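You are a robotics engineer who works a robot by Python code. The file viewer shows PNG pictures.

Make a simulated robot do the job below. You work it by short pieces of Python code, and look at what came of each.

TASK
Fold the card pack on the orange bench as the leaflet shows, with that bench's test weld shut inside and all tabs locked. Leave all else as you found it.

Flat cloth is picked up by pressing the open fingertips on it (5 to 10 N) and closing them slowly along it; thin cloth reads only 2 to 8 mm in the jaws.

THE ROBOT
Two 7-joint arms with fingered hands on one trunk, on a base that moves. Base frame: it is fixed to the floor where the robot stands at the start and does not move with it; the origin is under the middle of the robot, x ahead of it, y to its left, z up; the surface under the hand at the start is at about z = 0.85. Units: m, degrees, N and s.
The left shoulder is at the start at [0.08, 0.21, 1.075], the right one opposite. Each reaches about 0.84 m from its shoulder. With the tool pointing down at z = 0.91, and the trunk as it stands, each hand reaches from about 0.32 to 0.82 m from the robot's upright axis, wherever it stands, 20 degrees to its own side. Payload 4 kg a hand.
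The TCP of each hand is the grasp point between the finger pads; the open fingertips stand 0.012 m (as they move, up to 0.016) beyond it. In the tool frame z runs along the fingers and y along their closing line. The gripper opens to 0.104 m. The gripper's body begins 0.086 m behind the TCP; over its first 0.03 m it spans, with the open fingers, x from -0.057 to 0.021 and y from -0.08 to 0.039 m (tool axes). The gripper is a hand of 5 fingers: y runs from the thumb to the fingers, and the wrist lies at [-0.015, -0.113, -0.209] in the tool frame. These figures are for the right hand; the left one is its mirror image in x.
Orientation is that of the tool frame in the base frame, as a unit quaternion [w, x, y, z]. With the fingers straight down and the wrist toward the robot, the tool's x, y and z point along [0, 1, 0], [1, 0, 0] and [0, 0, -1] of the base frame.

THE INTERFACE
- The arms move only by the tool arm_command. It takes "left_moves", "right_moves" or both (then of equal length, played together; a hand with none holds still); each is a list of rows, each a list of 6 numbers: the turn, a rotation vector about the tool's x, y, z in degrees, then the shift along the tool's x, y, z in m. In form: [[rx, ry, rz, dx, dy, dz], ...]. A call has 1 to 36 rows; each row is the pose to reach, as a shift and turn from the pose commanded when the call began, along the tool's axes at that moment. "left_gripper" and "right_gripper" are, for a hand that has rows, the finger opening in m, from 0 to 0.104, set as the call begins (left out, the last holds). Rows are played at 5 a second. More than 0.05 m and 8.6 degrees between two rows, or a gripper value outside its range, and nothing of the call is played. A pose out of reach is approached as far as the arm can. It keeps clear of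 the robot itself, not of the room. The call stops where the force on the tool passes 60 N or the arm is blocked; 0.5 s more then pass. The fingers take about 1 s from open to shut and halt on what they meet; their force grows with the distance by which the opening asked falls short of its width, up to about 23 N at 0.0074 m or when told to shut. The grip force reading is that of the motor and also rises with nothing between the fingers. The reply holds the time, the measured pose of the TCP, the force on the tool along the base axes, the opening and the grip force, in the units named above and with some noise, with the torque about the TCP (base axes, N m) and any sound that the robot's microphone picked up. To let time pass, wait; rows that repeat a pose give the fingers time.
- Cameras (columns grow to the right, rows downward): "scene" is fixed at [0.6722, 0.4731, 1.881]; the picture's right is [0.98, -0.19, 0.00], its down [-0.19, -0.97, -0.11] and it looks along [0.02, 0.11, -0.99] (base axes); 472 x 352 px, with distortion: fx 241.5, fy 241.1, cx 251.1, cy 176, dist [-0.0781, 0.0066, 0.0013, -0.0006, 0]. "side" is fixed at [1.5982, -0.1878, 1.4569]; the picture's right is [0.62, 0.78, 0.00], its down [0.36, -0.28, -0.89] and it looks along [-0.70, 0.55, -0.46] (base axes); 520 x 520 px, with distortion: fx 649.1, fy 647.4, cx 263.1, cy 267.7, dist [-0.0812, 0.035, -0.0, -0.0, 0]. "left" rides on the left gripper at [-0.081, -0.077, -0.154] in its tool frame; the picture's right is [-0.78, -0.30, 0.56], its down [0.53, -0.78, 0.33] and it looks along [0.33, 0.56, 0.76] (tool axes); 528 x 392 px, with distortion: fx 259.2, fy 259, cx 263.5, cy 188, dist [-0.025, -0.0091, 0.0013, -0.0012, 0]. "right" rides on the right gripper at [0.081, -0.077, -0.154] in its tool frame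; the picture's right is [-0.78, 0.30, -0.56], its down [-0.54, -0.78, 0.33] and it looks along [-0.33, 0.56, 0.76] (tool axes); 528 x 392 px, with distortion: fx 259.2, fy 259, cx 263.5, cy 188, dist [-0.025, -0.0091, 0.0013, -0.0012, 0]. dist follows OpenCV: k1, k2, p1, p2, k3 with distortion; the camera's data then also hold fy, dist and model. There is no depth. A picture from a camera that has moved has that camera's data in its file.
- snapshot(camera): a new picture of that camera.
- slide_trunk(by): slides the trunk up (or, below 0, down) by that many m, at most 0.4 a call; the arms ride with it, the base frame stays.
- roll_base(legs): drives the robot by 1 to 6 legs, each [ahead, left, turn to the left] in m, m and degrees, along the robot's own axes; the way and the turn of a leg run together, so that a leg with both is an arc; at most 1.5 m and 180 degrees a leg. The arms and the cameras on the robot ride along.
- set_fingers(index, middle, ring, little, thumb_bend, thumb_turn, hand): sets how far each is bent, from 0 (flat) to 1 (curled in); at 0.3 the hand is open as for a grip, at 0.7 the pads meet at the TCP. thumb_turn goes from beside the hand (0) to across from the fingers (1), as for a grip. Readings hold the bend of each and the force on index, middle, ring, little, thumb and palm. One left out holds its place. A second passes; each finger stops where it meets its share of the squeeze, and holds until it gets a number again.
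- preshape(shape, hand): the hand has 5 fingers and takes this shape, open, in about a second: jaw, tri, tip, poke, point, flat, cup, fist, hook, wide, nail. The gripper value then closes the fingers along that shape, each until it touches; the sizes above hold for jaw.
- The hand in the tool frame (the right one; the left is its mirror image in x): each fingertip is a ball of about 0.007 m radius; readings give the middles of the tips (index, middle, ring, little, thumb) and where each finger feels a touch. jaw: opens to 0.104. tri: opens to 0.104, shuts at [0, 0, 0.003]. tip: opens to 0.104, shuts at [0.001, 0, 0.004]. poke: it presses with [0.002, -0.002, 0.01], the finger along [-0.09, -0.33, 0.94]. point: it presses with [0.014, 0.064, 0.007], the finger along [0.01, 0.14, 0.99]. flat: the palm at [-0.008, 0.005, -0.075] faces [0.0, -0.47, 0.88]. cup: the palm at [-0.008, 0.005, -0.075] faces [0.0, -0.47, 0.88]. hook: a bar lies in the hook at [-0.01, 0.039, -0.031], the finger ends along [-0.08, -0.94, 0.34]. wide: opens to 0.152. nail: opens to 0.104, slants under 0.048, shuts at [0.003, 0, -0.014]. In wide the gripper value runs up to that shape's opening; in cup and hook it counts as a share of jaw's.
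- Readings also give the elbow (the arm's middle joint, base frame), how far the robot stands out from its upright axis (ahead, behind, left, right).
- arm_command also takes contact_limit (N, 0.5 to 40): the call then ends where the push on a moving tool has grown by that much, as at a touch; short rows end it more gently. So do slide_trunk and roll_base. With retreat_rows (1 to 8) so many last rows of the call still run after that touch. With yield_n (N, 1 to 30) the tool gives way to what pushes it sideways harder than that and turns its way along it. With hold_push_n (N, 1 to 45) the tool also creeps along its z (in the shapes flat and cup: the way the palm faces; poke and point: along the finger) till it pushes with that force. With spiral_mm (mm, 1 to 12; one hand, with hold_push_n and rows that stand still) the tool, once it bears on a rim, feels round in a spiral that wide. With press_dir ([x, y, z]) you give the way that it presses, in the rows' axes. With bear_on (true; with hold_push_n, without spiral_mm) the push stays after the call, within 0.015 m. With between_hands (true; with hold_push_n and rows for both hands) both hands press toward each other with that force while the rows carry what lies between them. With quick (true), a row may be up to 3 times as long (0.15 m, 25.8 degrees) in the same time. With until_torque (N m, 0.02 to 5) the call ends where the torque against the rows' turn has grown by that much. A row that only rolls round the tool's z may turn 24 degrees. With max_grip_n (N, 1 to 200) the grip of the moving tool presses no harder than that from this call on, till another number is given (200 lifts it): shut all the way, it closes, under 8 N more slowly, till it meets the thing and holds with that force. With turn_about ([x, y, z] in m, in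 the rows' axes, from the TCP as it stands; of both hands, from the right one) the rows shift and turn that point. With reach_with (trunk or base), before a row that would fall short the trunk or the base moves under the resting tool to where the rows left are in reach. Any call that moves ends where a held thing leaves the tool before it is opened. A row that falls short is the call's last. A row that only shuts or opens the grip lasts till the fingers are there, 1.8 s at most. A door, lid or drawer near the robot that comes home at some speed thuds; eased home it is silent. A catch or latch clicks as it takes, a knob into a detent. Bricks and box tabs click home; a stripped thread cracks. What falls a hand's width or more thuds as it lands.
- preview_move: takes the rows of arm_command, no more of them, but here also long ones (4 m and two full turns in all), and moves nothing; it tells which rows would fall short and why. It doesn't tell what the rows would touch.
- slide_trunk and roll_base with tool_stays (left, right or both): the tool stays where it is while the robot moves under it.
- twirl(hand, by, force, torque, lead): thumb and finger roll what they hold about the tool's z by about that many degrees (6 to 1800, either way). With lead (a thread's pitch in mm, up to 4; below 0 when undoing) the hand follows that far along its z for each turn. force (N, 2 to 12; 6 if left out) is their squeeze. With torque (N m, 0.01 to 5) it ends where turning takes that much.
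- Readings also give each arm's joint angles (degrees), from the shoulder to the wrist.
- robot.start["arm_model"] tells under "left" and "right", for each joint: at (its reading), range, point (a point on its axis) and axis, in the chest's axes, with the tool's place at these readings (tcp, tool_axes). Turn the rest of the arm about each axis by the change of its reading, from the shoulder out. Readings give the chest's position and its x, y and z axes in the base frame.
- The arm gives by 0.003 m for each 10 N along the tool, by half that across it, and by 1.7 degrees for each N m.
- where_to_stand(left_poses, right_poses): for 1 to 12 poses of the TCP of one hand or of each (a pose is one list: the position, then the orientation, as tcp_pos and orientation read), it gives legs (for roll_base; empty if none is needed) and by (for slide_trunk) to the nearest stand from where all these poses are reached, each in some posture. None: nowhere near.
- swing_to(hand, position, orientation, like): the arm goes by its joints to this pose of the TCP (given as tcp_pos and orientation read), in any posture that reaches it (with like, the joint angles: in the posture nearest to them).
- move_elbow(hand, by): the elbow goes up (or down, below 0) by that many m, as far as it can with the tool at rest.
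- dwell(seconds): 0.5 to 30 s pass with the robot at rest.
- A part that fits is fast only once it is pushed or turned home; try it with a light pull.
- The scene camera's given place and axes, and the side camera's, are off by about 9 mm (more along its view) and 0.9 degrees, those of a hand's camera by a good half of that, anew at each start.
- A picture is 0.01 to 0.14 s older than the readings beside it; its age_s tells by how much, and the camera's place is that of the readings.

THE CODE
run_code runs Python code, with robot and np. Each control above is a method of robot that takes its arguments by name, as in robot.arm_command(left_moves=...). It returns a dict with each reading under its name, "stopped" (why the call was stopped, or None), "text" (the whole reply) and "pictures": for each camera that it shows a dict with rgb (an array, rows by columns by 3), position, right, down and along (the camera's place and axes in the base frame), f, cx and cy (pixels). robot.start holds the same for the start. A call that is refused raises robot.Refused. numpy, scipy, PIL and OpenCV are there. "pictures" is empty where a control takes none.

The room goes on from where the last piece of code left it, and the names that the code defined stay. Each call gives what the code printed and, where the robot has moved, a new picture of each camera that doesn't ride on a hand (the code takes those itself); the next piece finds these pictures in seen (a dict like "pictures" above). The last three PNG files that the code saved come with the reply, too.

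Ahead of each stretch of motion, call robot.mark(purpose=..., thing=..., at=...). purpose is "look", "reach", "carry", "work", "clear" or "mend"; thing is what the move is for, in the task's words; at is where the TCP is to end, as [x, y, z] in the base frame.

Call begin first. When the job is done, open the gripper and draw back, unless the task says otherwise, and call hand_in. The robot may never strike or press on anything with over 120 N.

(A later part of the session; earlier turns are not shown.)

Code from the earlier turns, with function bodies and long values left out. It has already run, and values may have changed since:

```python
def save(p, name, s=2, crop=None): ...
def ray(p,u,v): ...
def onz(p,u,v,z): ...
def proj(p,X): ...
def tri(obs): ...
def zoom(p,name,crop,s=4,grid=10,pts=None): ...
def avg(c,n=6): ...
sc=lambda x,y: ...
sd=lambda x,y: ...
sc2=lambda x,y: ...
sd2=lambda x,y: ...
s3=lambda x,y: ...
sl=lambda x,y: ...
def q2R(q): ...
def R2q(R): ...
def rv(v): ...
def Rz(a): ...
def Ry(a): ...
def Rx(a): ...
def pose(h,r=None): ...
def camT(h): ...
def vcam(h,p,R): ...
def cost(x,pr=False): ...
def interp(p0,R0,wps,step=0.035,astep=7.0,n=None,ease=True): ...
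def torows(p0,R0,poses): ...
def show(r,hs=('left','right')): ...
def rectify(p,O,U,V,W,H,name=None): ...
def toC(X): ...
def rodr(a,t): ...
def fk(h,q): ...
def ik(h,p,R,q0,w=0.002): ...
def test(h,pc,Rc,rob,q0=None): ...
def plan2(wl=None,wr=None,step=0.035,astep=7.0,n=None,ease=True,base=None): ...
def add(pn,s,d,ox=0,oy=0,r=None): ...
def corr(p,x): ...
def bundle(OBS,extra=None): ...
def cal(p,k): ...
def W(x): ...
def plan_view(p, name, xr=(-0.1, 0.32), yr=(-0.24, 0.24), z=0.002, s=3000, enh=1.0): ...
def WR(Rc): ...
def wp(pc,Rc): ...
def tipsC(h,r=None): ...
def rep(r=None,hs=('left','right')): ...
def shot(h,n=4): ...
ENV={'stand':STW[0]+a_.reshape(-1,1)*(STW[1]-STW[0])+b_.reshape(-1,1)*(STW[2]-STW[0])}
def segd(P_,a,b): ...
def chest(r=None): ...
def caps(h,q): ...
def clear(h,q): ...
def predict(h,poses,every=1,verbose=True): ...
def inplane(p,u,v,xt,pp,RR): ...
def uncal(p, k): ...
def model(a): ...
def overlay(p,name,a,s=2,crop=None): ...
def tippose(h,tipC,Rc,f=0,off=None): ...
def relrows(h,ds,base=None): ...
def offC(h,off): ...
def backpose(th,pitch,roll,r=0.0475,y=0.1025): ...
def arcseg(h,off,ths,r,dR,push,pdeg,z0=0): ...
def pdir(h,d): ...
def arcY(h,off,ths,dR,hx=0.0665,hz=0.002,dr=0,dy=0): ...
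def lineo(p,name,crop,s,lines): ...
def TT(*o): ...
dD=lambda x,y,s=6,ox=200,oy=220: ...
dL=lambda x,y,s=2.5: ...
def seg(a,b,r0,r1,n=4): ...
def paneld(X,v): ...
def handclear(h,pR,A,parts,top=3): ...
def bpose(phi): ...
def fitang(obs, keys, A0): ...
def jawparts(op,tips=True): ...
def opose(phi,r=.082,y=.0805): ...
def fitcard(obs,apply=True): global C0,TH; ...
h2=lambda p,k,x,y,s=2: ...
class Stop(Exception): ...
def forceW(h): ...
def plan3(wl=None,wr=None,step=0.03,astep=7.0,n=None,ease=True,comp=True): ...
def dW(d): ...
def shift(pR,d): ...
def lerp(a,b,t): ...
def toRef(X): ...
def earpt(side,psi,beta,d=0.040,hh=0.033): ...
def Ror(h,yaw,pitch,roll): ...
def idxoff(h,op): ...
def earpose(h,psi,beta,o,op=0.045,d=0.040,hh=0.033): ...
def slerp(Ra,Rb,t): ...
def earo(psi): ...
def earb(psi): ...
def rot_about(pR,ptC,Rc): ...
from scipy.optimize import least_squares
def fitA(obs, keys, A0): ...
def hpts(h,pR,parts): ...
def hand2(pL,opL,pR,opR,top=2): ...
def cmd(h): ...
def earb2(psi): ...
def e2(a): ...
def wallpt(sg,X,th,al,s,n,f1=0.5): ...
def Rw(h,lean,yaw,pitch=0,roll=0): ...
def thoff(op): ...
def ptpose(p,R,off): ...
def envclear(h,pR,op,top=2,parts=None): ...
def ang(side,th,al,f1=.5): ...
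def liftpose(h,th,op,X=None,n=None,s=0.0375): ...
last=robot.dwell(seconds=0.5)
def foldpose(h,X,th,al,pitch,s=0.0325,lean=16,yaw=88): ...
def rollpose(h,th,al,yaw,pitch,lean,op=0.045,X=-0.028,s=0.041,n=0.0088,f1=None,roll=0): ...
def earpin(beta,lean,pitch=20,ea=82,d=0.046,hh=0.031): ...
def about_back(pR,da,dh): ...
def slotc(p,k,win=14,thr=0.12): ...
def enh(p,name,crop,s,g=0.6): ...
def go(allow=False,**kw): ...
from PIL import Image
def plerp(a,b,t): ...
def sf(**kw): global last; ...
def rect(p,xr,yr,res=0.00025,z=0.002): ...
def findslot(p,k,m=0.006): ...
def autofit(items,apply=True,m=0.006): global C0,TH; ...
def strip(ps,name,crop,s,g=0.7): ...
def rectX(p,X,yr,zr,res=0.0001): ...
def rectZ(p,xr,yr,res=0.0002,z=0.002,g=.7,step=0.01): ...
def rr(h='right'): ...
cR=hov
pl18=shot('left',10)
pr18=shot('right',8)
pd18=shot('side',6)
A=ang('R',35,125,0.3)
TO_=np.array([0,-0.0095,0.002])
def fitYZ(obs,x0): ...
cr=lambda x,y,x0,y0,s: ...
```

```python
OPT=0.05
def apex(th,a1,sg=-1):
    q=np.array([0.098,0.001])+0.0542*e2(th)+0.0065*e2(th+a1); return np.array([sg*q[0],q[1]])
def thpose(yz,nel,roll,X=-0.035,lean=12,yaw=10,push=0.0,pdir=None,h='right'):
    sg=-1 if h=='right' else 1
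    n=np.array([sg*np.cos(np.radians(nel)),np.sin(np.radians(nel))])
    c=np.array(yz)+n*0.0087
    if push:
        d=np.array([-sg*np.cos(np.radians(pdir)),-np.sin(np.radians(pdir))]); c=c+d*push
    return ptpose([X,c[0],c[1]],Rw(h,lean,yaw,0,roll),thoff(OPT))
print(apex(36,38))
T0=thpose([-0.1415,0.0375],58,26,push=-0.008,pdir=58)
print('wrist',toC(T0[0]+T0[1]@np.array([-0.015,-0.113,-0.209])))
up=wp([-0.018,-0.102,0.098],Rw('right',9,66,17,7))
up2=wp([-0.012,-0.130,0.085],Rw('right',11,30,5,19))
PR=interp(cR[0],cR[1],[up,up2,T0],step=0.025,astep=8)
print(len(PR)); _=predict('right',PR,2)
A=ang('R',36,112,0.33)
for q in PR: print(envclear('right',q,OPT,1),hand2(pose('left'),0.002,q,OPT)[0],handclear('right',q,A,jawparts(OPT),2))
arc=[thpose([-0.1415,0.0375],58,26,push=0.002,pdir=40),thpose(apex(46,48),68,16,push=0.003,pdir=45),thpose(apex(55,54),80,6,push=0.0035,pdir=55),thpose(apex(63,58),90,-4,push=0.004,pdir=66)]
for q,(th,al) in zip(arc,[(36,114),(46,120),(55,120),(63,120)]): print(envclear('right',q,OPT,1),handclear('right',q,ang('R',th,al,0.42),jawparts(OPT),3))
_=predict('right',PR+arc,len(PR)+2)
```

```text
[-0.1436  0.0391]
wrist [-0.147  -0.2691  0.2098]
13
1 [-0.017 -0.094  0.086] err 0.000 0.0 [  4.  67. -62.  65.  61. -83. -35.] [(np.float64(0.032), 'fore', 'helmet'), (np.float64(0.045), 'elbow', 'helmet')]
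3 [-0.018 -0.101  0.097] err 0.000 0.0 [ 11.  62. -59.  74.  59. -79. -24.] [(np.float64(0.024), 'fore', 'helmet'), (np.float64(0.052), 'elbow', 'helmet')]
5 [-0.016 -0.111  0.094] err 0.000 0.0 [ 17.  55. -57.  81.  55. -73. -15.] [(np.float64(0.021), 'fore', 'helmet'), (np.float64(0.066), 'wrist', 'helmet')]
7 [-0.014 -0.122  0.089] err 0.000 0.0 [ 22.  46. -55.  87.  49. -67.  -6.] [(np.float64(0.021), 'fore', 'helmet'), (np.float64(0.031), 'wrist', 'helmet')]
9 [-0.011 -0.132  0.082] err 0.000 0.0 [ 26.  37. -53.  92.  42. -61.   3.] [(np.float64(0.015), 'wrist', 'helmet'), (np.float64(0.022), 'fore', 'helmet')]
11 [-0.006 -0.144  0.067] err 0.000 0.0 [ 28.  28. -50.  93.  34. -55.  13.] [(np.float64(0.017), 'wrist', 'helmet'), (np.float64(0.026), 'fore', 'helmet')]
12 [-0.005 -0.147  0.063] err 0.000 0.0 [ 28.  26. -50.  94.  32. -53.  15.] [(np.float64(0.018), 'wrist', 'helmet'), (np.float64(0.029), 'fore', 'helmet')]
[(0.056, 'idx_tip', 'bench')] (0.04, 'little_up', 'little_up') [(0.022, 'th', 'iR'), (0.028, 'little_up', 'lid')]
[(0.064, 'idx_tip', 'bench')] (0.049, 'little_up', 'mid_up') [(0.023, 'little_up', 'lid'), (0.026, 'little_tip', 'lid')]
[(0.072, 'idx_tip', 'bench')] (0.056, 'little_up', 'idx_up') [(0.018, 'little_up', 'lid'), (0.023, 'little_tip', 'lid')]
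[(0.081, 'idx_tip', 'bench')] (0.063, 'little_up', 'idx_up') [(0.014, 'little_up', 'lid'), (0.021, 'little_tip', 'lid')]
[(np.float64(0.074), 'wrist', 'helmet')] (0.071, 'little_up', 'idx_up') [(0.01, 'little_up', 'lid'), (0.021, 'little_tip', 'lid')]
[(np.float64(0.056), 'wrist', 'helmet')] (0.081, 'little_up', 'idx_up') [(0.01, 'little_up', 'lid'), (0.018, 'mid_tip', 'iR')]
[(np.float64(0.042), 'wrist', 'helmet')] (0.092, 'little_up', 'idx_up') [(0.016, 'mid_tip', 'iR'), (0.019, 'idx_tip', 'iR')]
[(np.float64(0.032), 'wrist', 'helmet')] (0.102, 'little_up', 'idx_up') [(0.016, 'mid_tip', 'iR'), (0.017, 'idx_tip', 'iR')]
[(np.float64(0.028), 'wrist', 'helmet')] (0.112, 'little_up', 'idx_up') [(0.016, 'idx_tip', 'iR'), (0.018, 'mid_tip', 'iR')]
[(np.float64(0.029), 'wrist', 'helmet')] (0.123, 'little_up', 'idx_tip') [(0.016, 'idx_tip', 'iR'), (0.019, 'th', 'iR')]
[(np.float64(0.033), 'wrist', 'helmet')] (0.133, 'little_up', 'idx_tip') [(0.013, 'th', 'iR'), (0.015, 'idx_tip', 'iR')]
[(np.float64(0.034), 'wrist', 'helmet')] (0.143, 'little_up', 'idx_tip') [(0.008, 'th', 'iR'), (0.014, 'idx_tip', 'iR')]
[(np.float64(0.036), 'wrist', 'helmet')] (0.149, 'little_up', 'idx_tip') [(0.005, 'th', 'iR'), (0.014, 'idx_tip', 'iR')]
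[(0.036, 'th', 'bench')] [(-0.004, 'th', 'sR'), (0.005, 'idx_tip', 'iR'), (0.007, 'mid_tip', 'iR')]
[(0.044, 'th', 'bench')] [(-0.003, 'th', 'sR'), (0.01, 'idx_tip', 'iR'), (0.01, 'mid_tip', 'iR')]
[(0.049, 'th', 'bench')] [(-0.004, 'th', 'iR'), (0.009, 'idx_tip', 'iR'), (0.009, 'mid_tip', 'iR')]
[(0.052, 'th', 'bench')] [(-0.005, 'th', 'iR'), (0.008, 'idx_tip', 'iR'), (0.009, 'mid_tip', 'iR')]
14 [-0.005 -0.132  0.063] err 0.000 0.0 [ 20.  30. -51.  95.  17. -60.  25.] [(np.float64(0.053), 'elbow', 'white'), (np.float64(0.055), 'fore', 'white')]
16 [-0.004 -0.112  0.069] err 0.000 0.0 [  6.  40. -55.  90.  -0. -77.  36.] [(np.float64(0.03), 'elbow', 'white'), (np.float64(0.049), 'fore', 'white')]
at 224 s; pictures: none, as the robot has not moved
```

```python
AP=np.array([-0.142,0.038])
s0=AP+0.0013*np.array([np.cos(np.radians(32)),np.sin(np.radians(32))])
T0=thpose(s0,58,19,lean=19,push=-0.007,pdir=58)
up=wp([-0.022,-0.100,0.098],Rw('right',14,66,19,2))
up2=wp([-0.015,-0.128,0.088],Rw('right',18,30,7,10))
PR=interp(cR[0],cR[1],[up,up2,T0],step=0.025,astep=8)
q=predict('right',PR,verbose=False); print(len(PR),[float(clear('right',x)[0][0]) for x in q])
print(min(handclear('right',x,A,jawparts(OPT),1)[0] for x in PR[:-2]),handclear('right',T0,A,jawparts(OPT),3))
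pL=pose('left'); cL=shift(pL,[0,0,-0.0065])
PL=interp(pL[0],pL[1],[cL],n=3,ease=False); PL+= [cL]*(len(PR)-len(PL))
robot.mark(purpose='mend',thing='top crease of the right wall',at=[float(v) for v in T0[0]])
go(right_moves=torows(cR[0],cR[1],PR),right_gripper=OPT,left_moves=torows(pL[0],pL[1],PL)); cR=T0
rr(); rr('left'); print('want thumb',toC(T0[0]+T0[1]@thoff(OPT)))
pl19=shot('left',6); pr19=shot('right',6); pd19=shot('side',6)
autofit([(pl19,['FL','FR','L1'])])
overlay(pr19,'a.png',A,3,(130,60,450,330))
overlay(pd19,'c.png',A,7,(130,230,280,350))
```

```text
13 [0.039, 0.037, 0.038, 0.041, 0.042, 0.045, 0.049, 0.05, 0.043, 0.045, 0.051, 0.048, 0.047]
(0.014, 'th', 'iR') [(0.005, 'th', 'iR'), (0.018, 'idx_tip', 'iR'), (0.022, 'mid_tip', 'iR')]
t 227.5 right tcp [-0.0077 -0.1445  0.0671] F [-0.7  0.2 -0.2] ff [0.0, 0.0, 0.0, 0.0, 0.1, 0.0] bend [0.51, 0.51, 0.51, 0.51, 0.52, 1.0] w 0.0487
  tips [[0.0208, -0.1327, 0.0769], [0.0256, -0.148, 0.0729], [0.0296, -0.1655, 0.0725], [0.0311, -0.1819, 0.0805], [-0.0372, -0.1488, 0.0517]]
  touch None
t 227.5 left tcp [0.0152 0.0875 0.0212] F [-0.9 -1.  11.2] ff [10.9, 2.5, 0.0, 0.0, 13.0, 0.0] bend [0.71, 0.71, 0.71, 0.72, 0.68, 1.0] w 0.0003
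  tips [[0.0137, 0.0865, 0.0138], [0.0261, 0.0861, 0.0247], [0.0379, 0.0835, 0.0368], [0.044, 0.0819, 0.0542], [0.0139, 0.0978, 0.0218]]
  touch [[-0.0061, -0.0003, 0.0046], [0.0109, -0.002, 0.0053], None, None, [-0.0003, -0.0061, 0.0003]]
want thumb [-0.035  -0.1492  0.052 ]
FL [-1.4 -0.1] score 0.24
FR [-1.4  1.6] score 0.23
L1 [-1.6 -1.4] score 0.28
moved [-0.0015 -0.     -0.0698] res mm [-0.1  0.2 -0.2 -1.6  0.2  1.4]
C0 [0.6707 0.4397 0.8003] TH 13.76999790610143
at 228 s; pictures: scene, side, a.png, c.png
```

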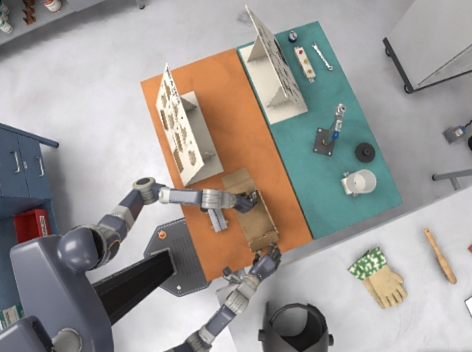

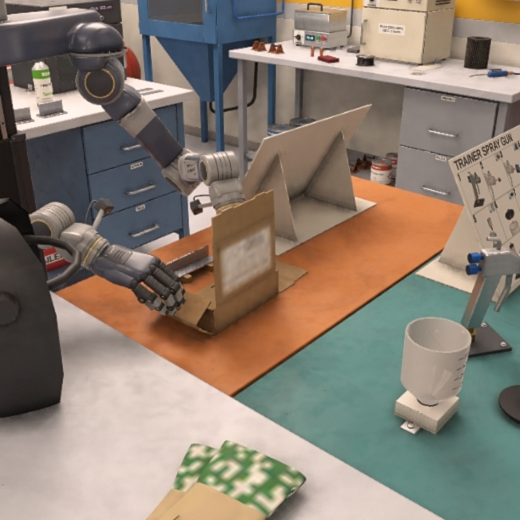

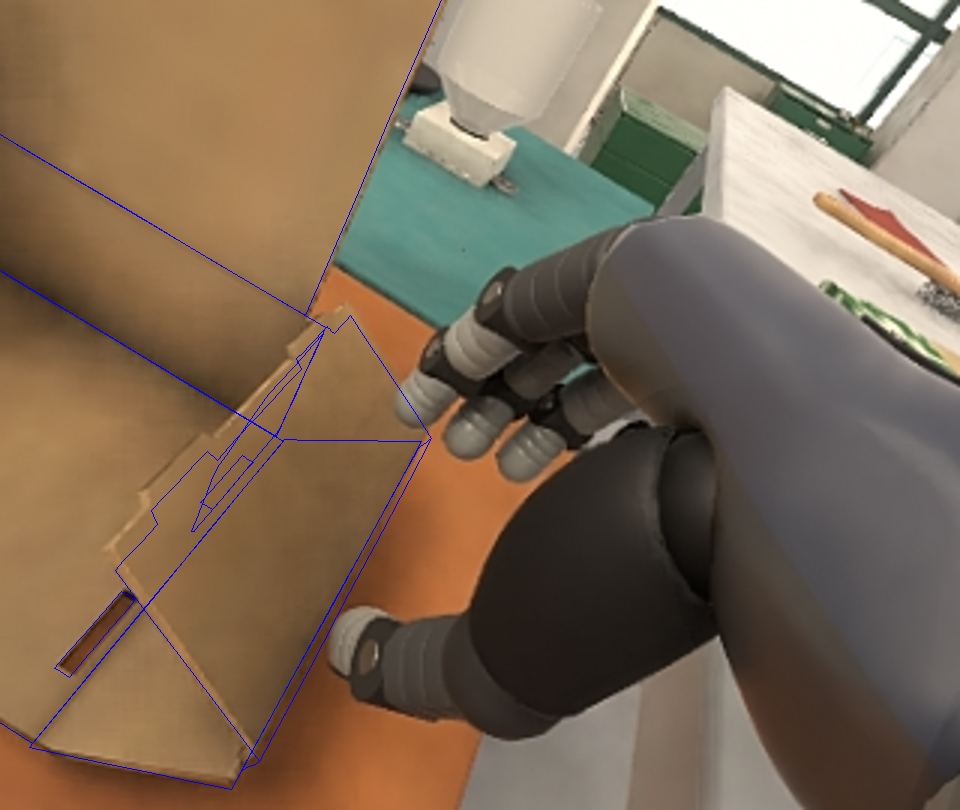

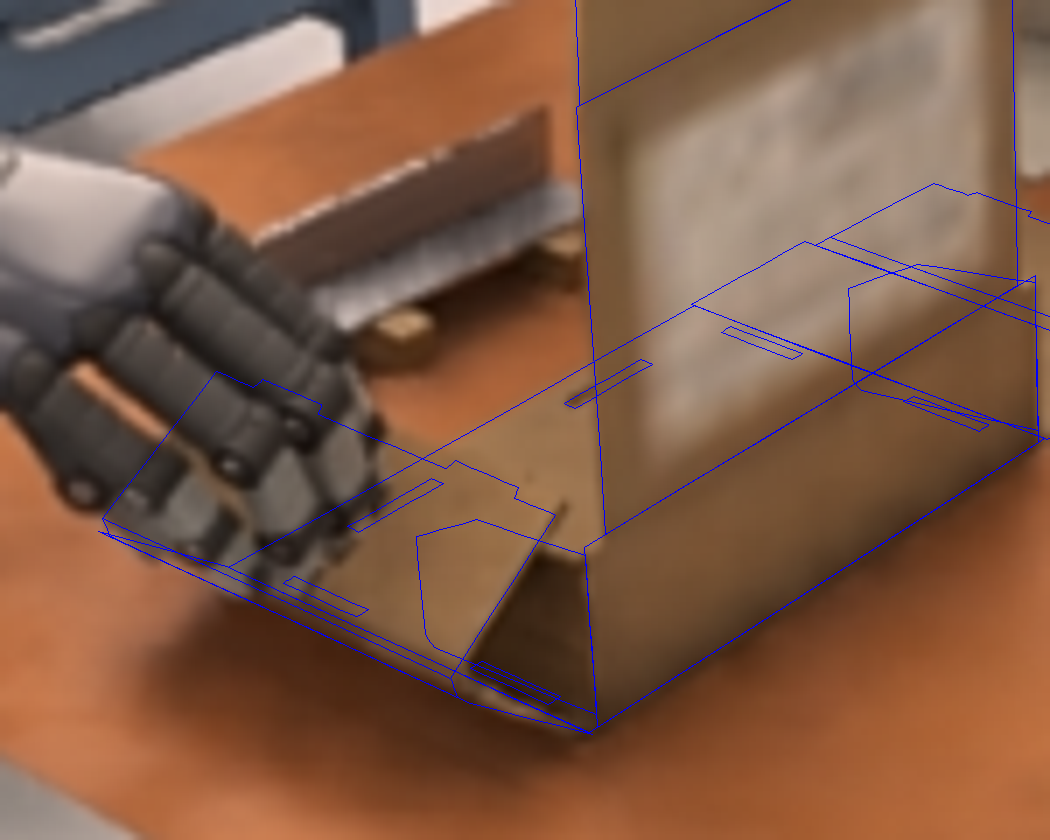

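```python
pr19=shot('right',10)
Image.fromarray(rectX(pr19,-0.0635,(-0.155,-0.085),(-0.005,0.072),0.0001)).save('a.png')
tip=pose('right')[0]+pose('right')[1]@np.array(last['right_fingertips'][4])
zoom(pr19,'b.png',(190,245,270,335),10,10,pts=np.vstack([proj(pr19,tip),proj(pr19,W(np.array([-0.0635,*AP]))),proj(pr19,W(np.array([-0.036,*AP])))]))
autofit([(pr19,['FR','R1'])],apply=False); print(toC(pr19['position']))
```

```text
FR [ 1.1 -0.6] score 0.26
R1 [ 1.1 -0.1] score 0.22
moved [ 0.0009 -0.0002  0.2138] res mm [-0.1  0.2  0.1 -0.2]
[-0.1489 -0.1346  0.195 ]
at 228 s; pictures: a.png, b.png
```

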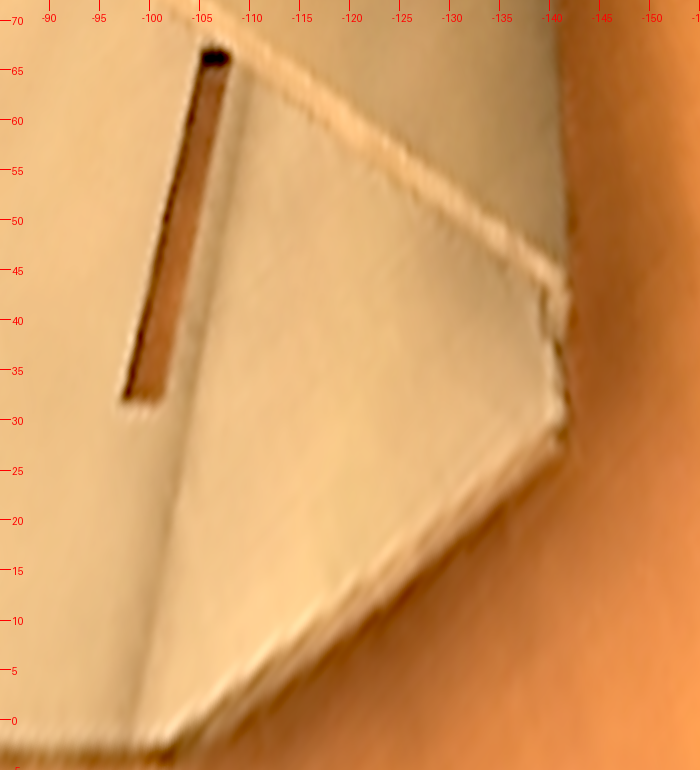

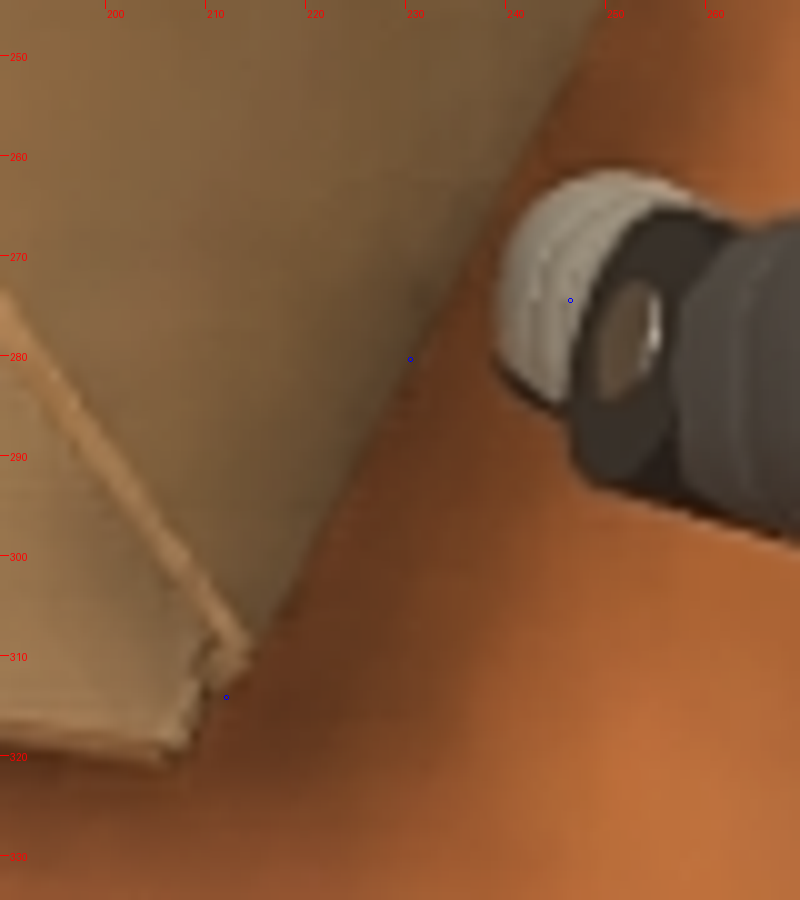

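```python
def ridge(pol,r,nel,roll,s=0.0028,X=-0.035,lean=19,yaw=10,h='right'):
    sg=-1 if h=='right' else 1
    a=np.array([0.098,0.001])+r*e2(pol)+s*e2(nel+90)+0.0087*e2(nel)
    return ptpose([X,sg*a[0],a[1]],Rw(h,lean,yaw,0,roll),thoff(OPT))
wps=[ridge(42.5,0.0575,59,19),ridge(46,0.0545,63,17),ridge(54,0.0535,73,10),ridge(62,0.053,83,3),ridge(70,0.0525,91,-4)]
PR=interp(cR[0],cR[1],wps,step=0.005,astep=4)
print(len(PR),[toC(q[0]+q[1]@thoff(OPT)).round(4)[1:].tolist() for q in wps])
robot.mark(purpose='work',thing='top crease of the right wall',at=[float(v) for v in wps[-1][0]])
go(right_moves=torows(cR[0],cR[1],PR)); cR=wps[-1]
rr(); rr('left'); print(last['right_fingertips'][4])
pl20=shot('left',6); pr20=shot('right',8); pd20=shot('side',6)
A=ang('R',64,118,0.5)
overlay(pr20,'a.png',A,4,(130,130,380,350))
overlay(pl20,'b.png',A,5,(60,0,270,150))
overlay(pd20,'c.png',A,10,(150,260,250,345))
```

```text
10 [[-0.1425, 0.0487], [-0.1373, 0.0492], [-0.1293, 0.0534], [-0.1212, 0.0568], [-0.113, 0.059]]
t 230.0 right tcp [-0.0075 -0.1048  0.0732] F [ 0.9 -1.3  2.4] ff [0.0, 0.0, 0.1, 0.0, 2.4, 0.1] bend [0.51, 0.51, 0.51, 0.51, 0.51, 0.99] w 0.049
  tips [[0.0225, -0.094, 0.0785], [0.0252, -0.1101, 0.0805], [0.027, -0.1269, 0.0866], [0.0267, -0.1393, 0.1001], [-0.036, -0.1086, 0.0601]]
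  touch [None, None, None, None, [0.0072, -0.0316, 0.0058]]
t 230.0 left tcp [0.0165 0.0877 0.0211] F [-0.9  0.6 11.8] ff [10.8, 2.5, 0.0, 0.0, 13.0, 0.1] bend [0.71, 0.71, 0.71, 0.72, 0.68, 1.0] w 0.0003
  tips [[0.015, 0.0867, 0.0137], [0.0274, 0.0863, 0.0246], [0.0392, 0.0837, 0.0366], [0.0454, 0.082, 0.054], [0.0152, 0.0979, 0.0217]]
  touch [[-0.0049, -0.0015, 0.0053], [0.0111, -0.0023, 0.0035], None, None, [-0.0004, -0.0063, 0.0002]]
[0.0018, -0.0313, 0.0034]
at 230 s; pictures: scene, side, a.png, b.png, c.png
```

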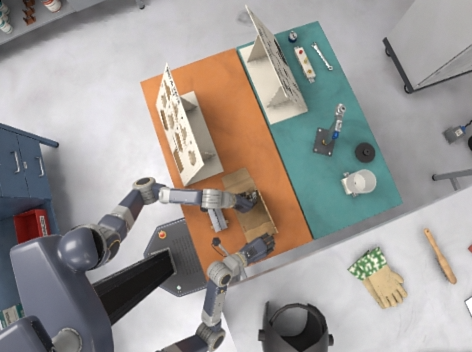

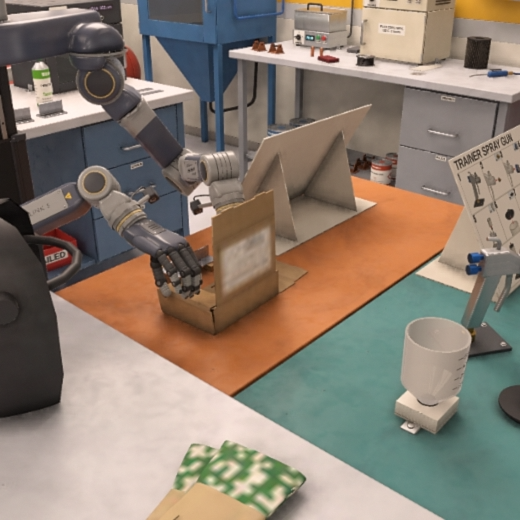

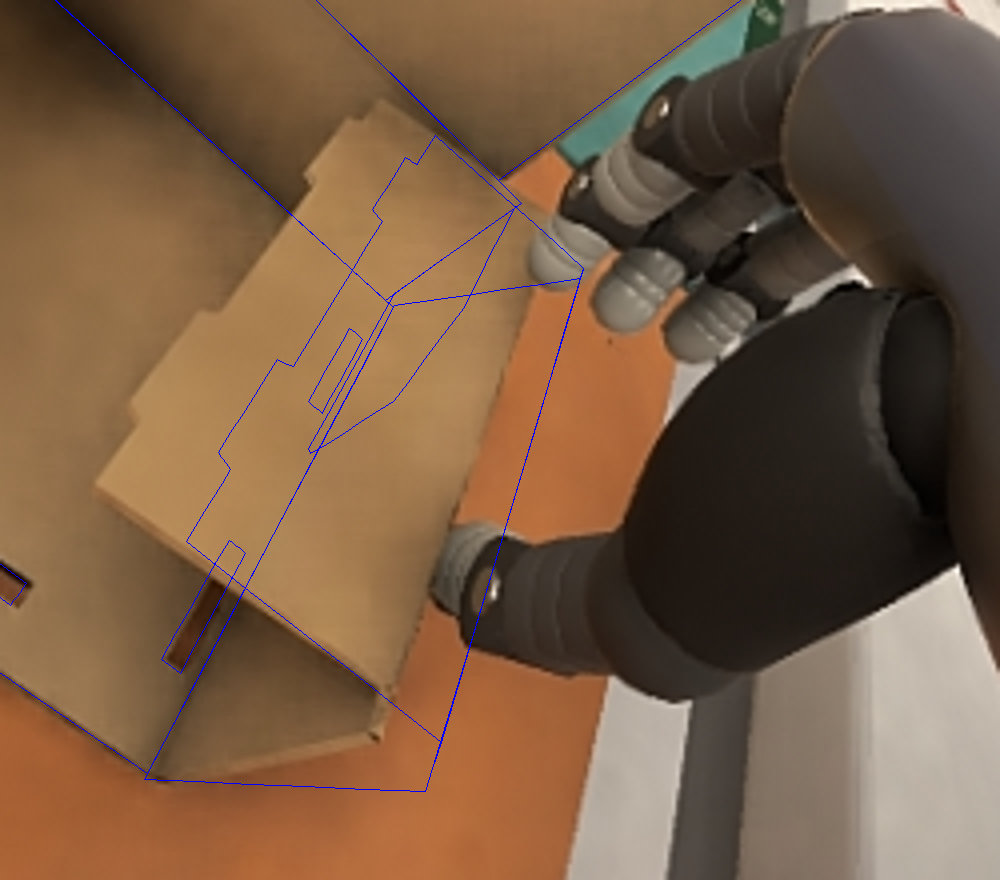

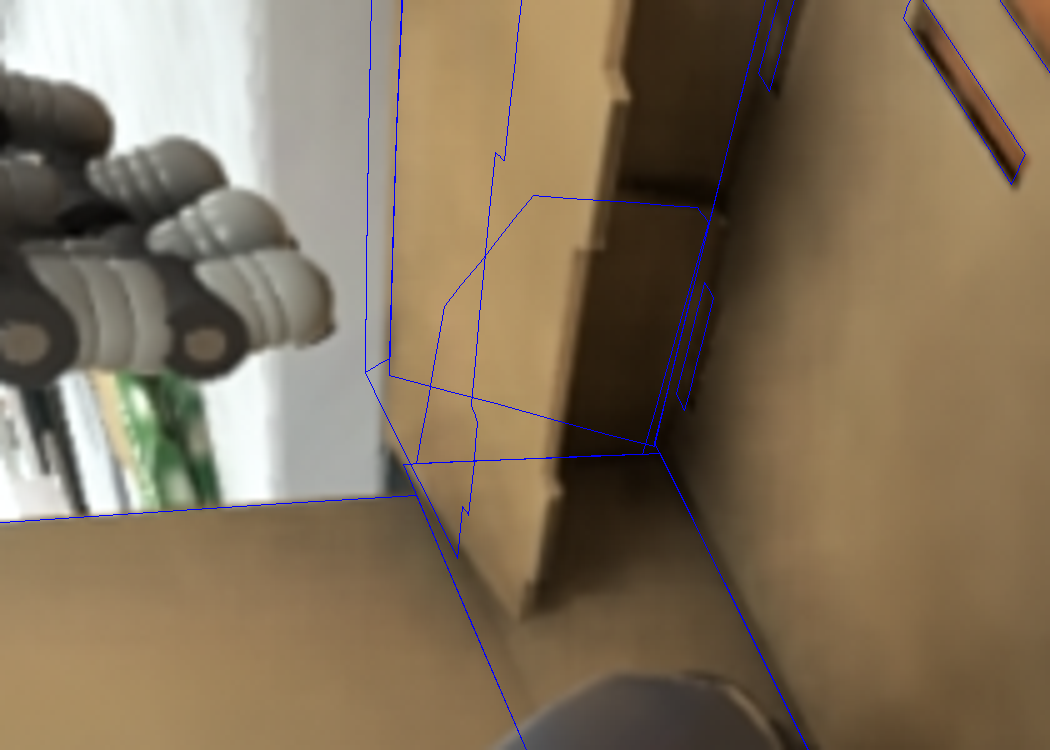

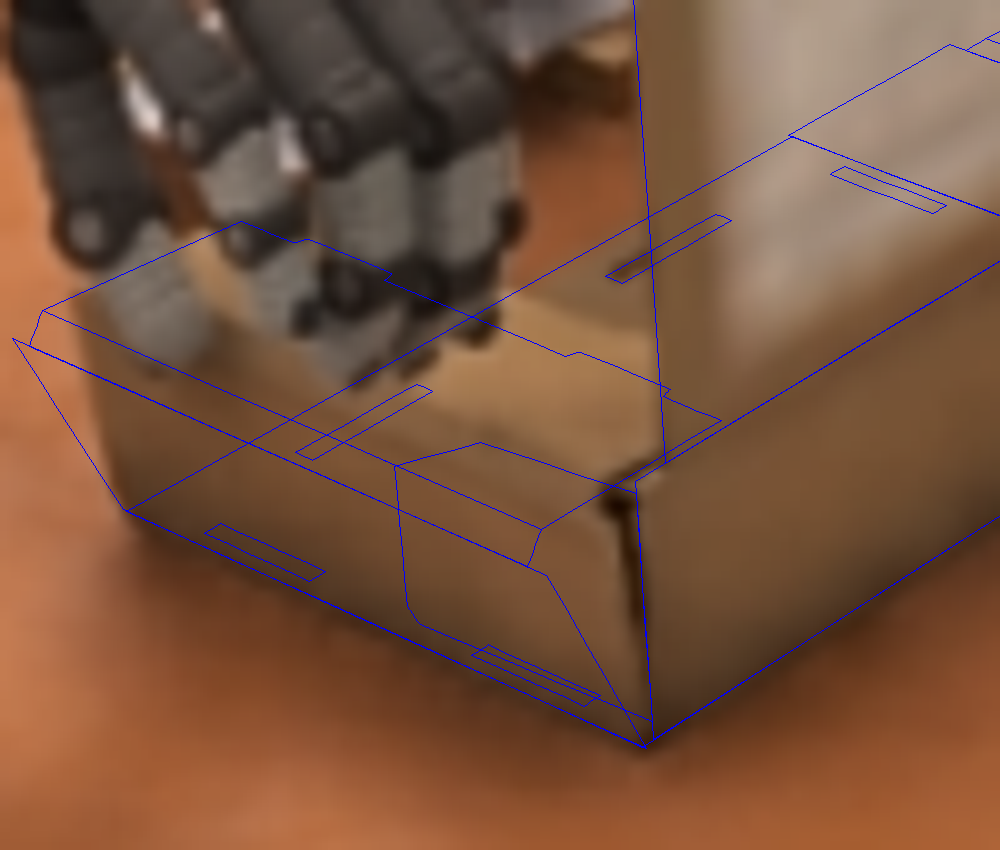

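```python
fitYZ([(pr20,-.0635,*cr(388,690,130,130,4)),(pl20,.0635,*cr(383,445,60,0,5)),(pd20,-.0635,*cr(72,293,150,260,10))],[-.1,.06])
fitYZ([(pr20,-.0605,*cr(97,487,130,130,4)),(pr20,.0605,*cr(382,100,130,130,4)),(pl20,.0605,*cr(522,615,60,0,5))],[-.05,.05])
fitYZ([(pr20,-.0678,*cr(377,737,130,130,4)),(pd20,.0678,*cr(612,520,150,260,10))],[-.1,.05])
p,R=pose('right'); tips=np.array(last['right_fingertips'])@R.T+p
zoom(pr20,'a.png',(200,150,320,330),6,10,pts=proj(pr20,tips))
zoom(pl20,'b.png',(60,0,200,130),7,10,pts=proj(pl20,tips))
zoom(pd20,'c.png',(150,255,230,325),12,10,pts=proj(pd20,tips))
```

```text
[-0.1038  0.0583] [-1.7  0.3 -1.2 -3.5  2.2 -2.1]
[-0.0535  0.0501] [-1.4  0.6 -1.   1.1 -2.7 -0.4]
[-0.1073  0.0553] [-0.1 -0.2 -1.  -0.1]
at 230 s; pictures: a.png, b.png, c.png
```

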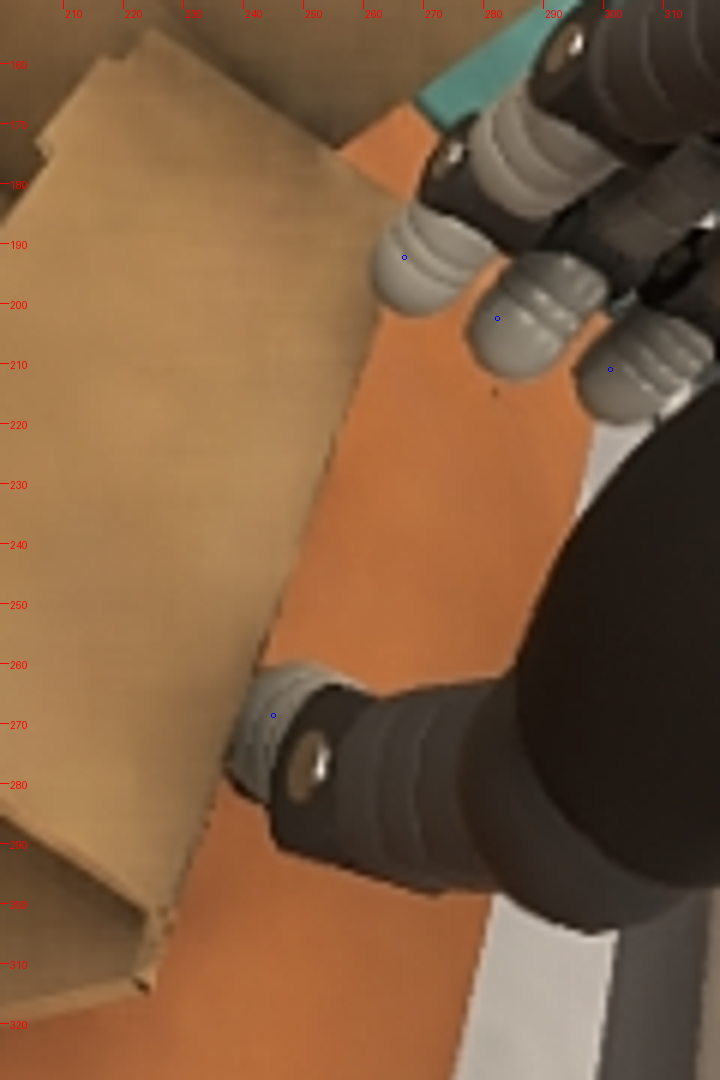

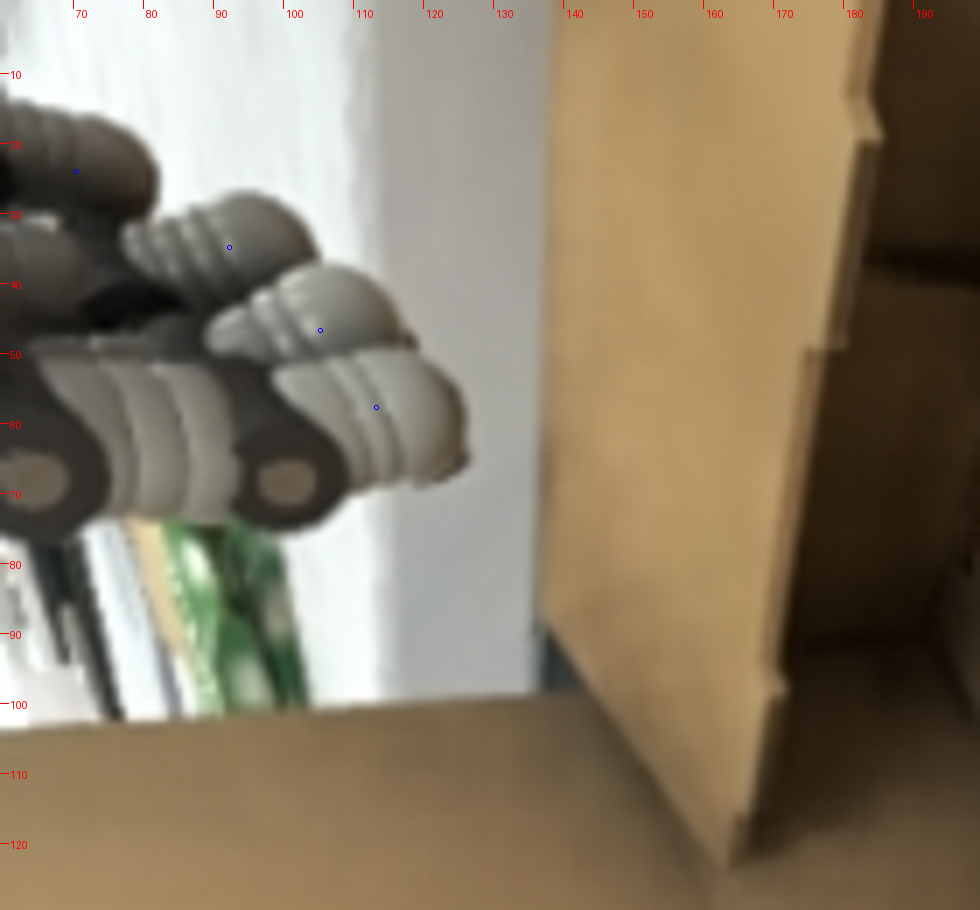

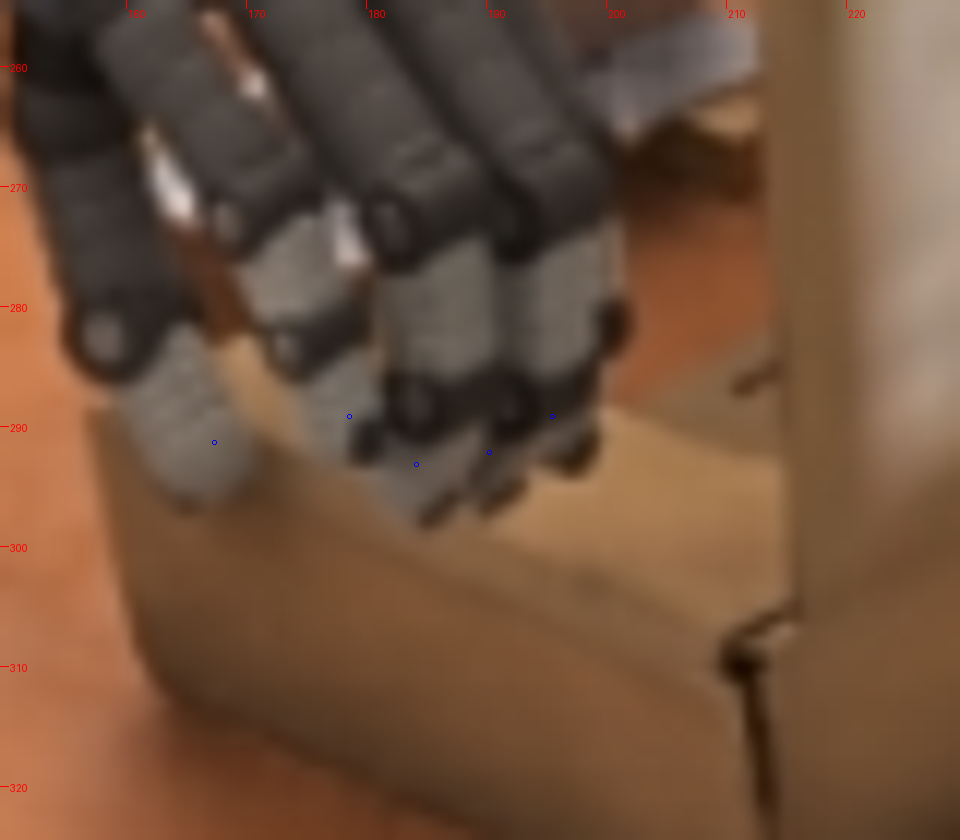

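```python
w1=shift(cR,[0,-0.010,-0.005]); w2=shift(cR,[0,-0.0175,-0.0115]); w3=shift(cR,[0,-0.0185,-0.016])
PR=interp(cR[0],cR[1],[w1,w2,w3],step=0.006)
go(right_moves=torows(cR[0],cR[1],PR)); cR=w3
rr(); print(last['right_fingertips'][0],last['right_fingertips'][4])
pl21=shot('left',6); pr21=shot('right',8); pd21=shot('side',6)
A=ang('R',62,114,0.45)
overlay(pr21,'a.png',A,4,(130,130,380,350))
overlay(pl21,'b.png',A,7,(70,0,220,130))
overlay(pd21,'c.png',A,10,(150,260,250,345))
```

```text
t 231.7 right tcp [-0.0071 -0.124   0.0576] F [-0.7 -1.   2. ] ff [1.4, 0.0, 0.0, 0.0, 1.4, 0.0] bend [0.51, 0.51, 0.51, 0.51, 0.51, 1.0] w 0.0507
  tips [[0.023, -0.1131, 0.063], [0.0257, -0.1293, 0.065], [0.0275, -0.1461, 0.071], [0.0271, -0.1585, 0.0845], [-0.0375, -0.1306, 0.0444]]
  touch [[0.0102, 0.0339, 0.0117], None, None, None, [0.007, -0.0338, -0.0017]]
[0.0058, 0.0316, 0.004] [-0.0007, -0.0337, 0.0029]
at 232 s; pictures: scene, side, a.png, b.png, c.png
```

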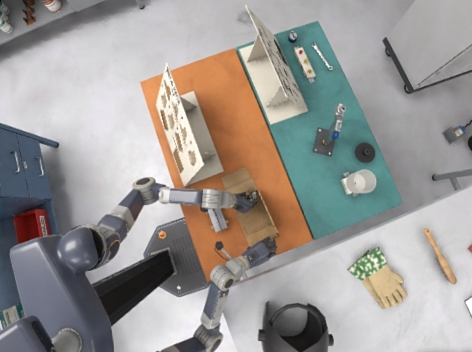

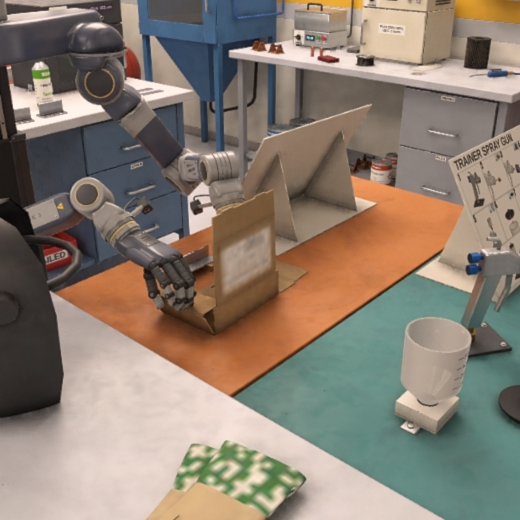

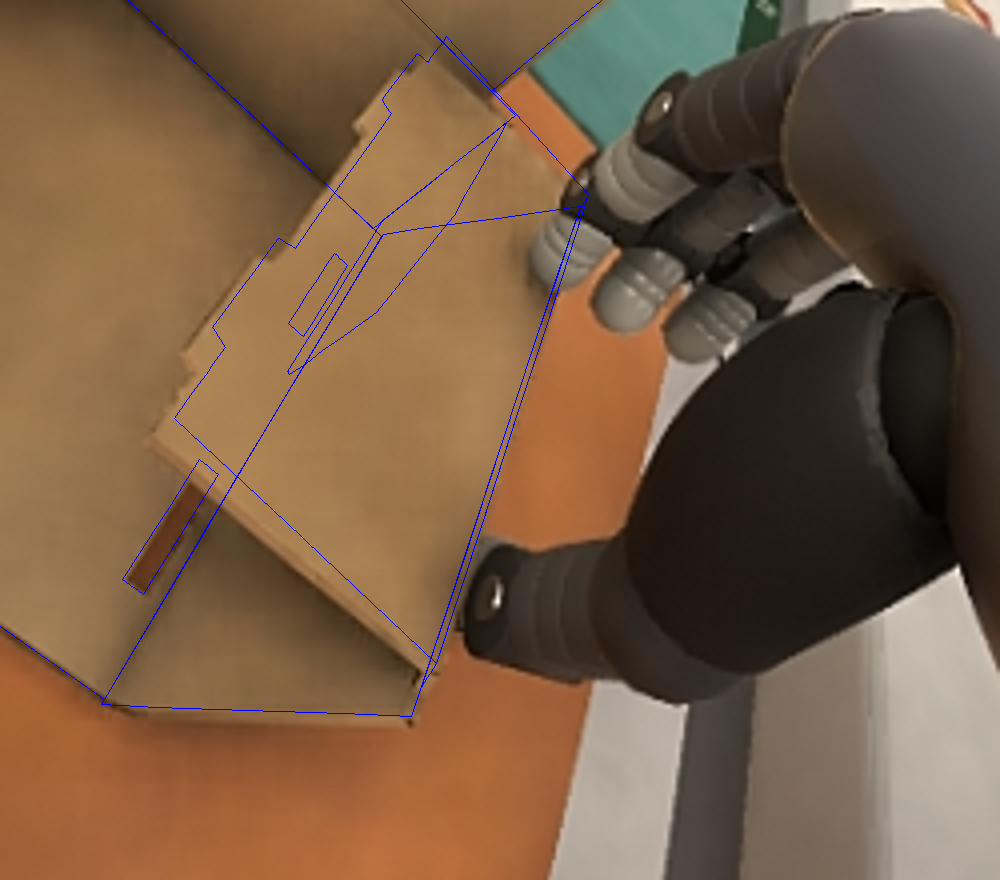

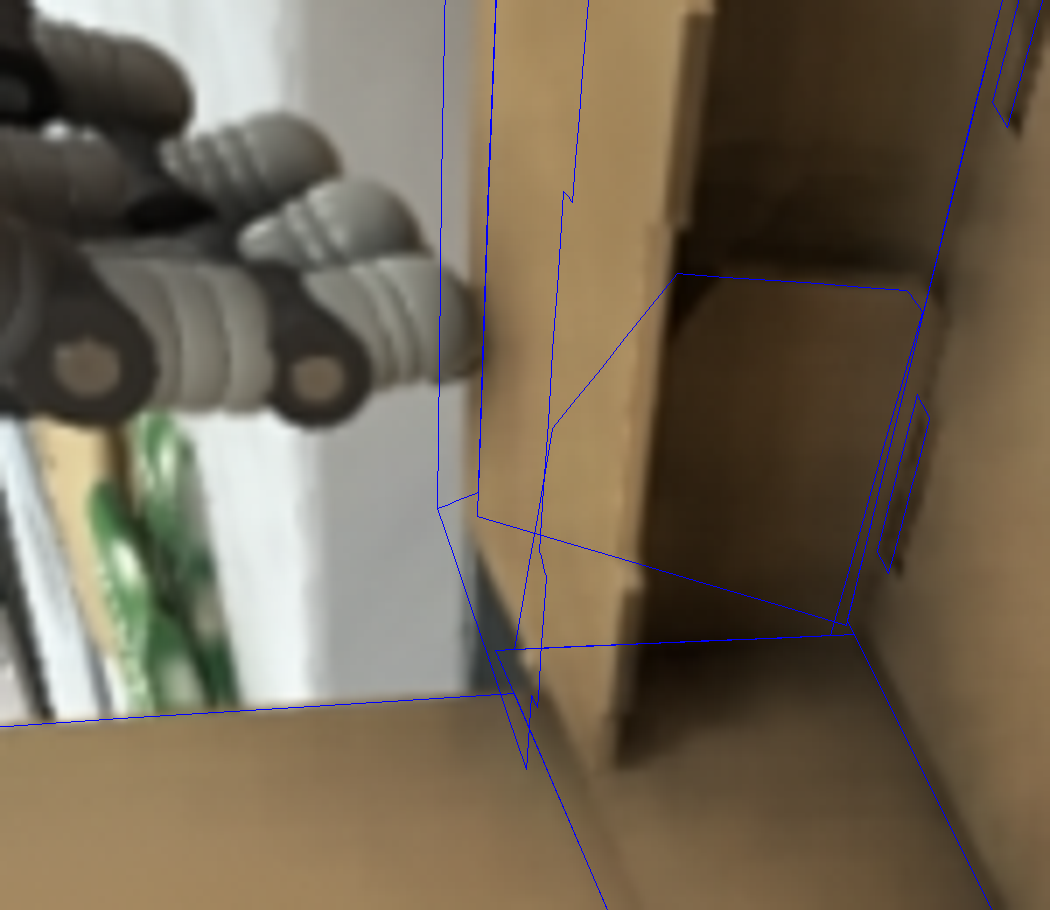

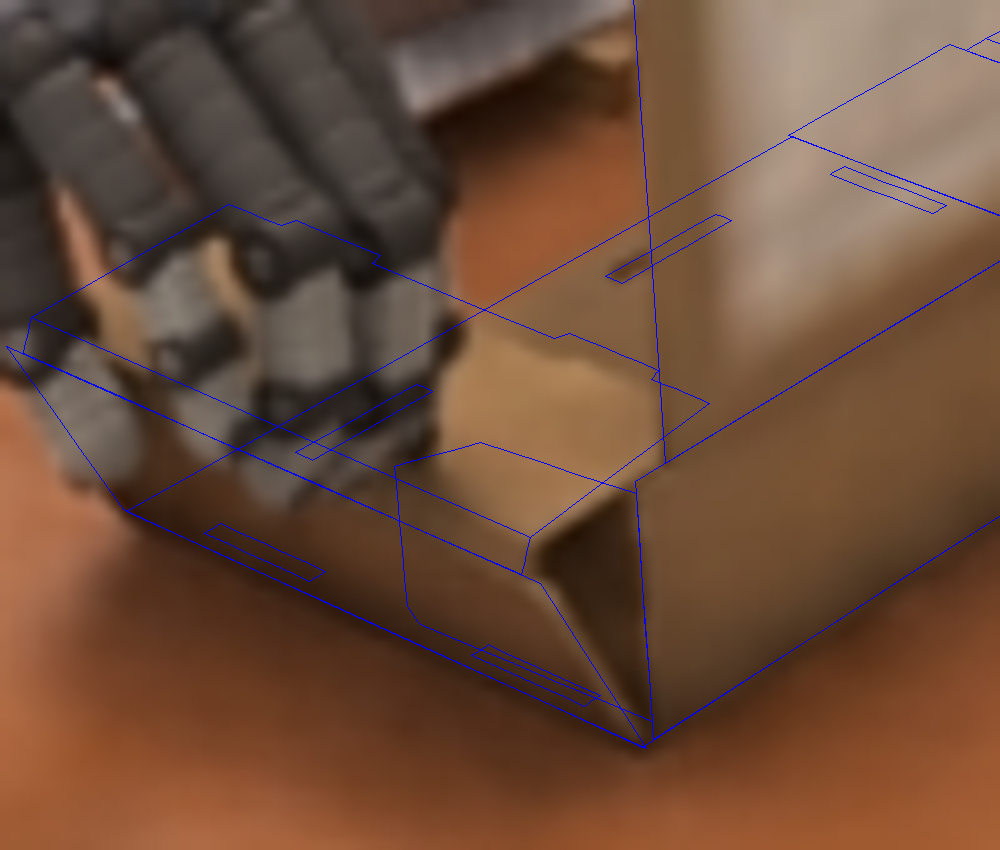

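```python
tg=shift(cR,[0,0.0035,-0.014])
go(right_moves=torows(cR[0],cR[1],interp(cR[0],cR[1],[tg],n=5,ease=False)+[tg])); cR=tg
rr(); rr('left')
pl22=shot('left',6); pr22=shot('right',8); pd22=shot('side',6)
overlay(pr22,'a.png',A,4,(130,130,380,350))
overlay(pl22,'b.png',A,7,(70,0,220,130))
enh(pd22,'c.png',(180,290,230,340),18)
```

```text
t 233.4 right tcp [-0.0066 -0.123   0.0538] F [-5.3 -6.  20.7] ff [19.1, 0.1, 0.1, 0.0, 3.6, 0.0] bend [0.51, 0.51, 0.51, 0.51, 0.5, 1.0] w 0.0501
  tips [[0.0231, -0.1129, 0.0605], [0.0259, -0.1282, 0.0622], [0.0276, -0.145, 0.0681], [0.0268, -0.1576, 0.0815], [-0.0345, -0.1298, 0.0405]]
  touch [[0.0089, 0.0345, 0.0126], None, None, None, [0.0046, -0.0347, -0.0048]]
t 233.4 left tcp [0.0163 0.0877 0.0213] F [ 3.2 -0.6 10.1] ff [10.2, 2.3, 0.1, 0.1, 12.6, 0.0] bend [0.7, 0.71, 0.71, 0.72, 0.68, 1.0] w 0.0003
  tips [[0.0148, 0.0867, 0.0139], [0.0272, 0.0864, 0.0249], [0.039, 0.0839, 0.0369], [0.045, 0.0822, 0.0543], [0.015, 0.098, 0.0219]]
  touch [[-0.0063, -0.001, 0.005], [0.0107, -0.002, 0.0043], None, None, [0.0001, -0.0062, -0.0001]]
at 233 s; pictures: scene, side, a.png, b.png, c.png
```

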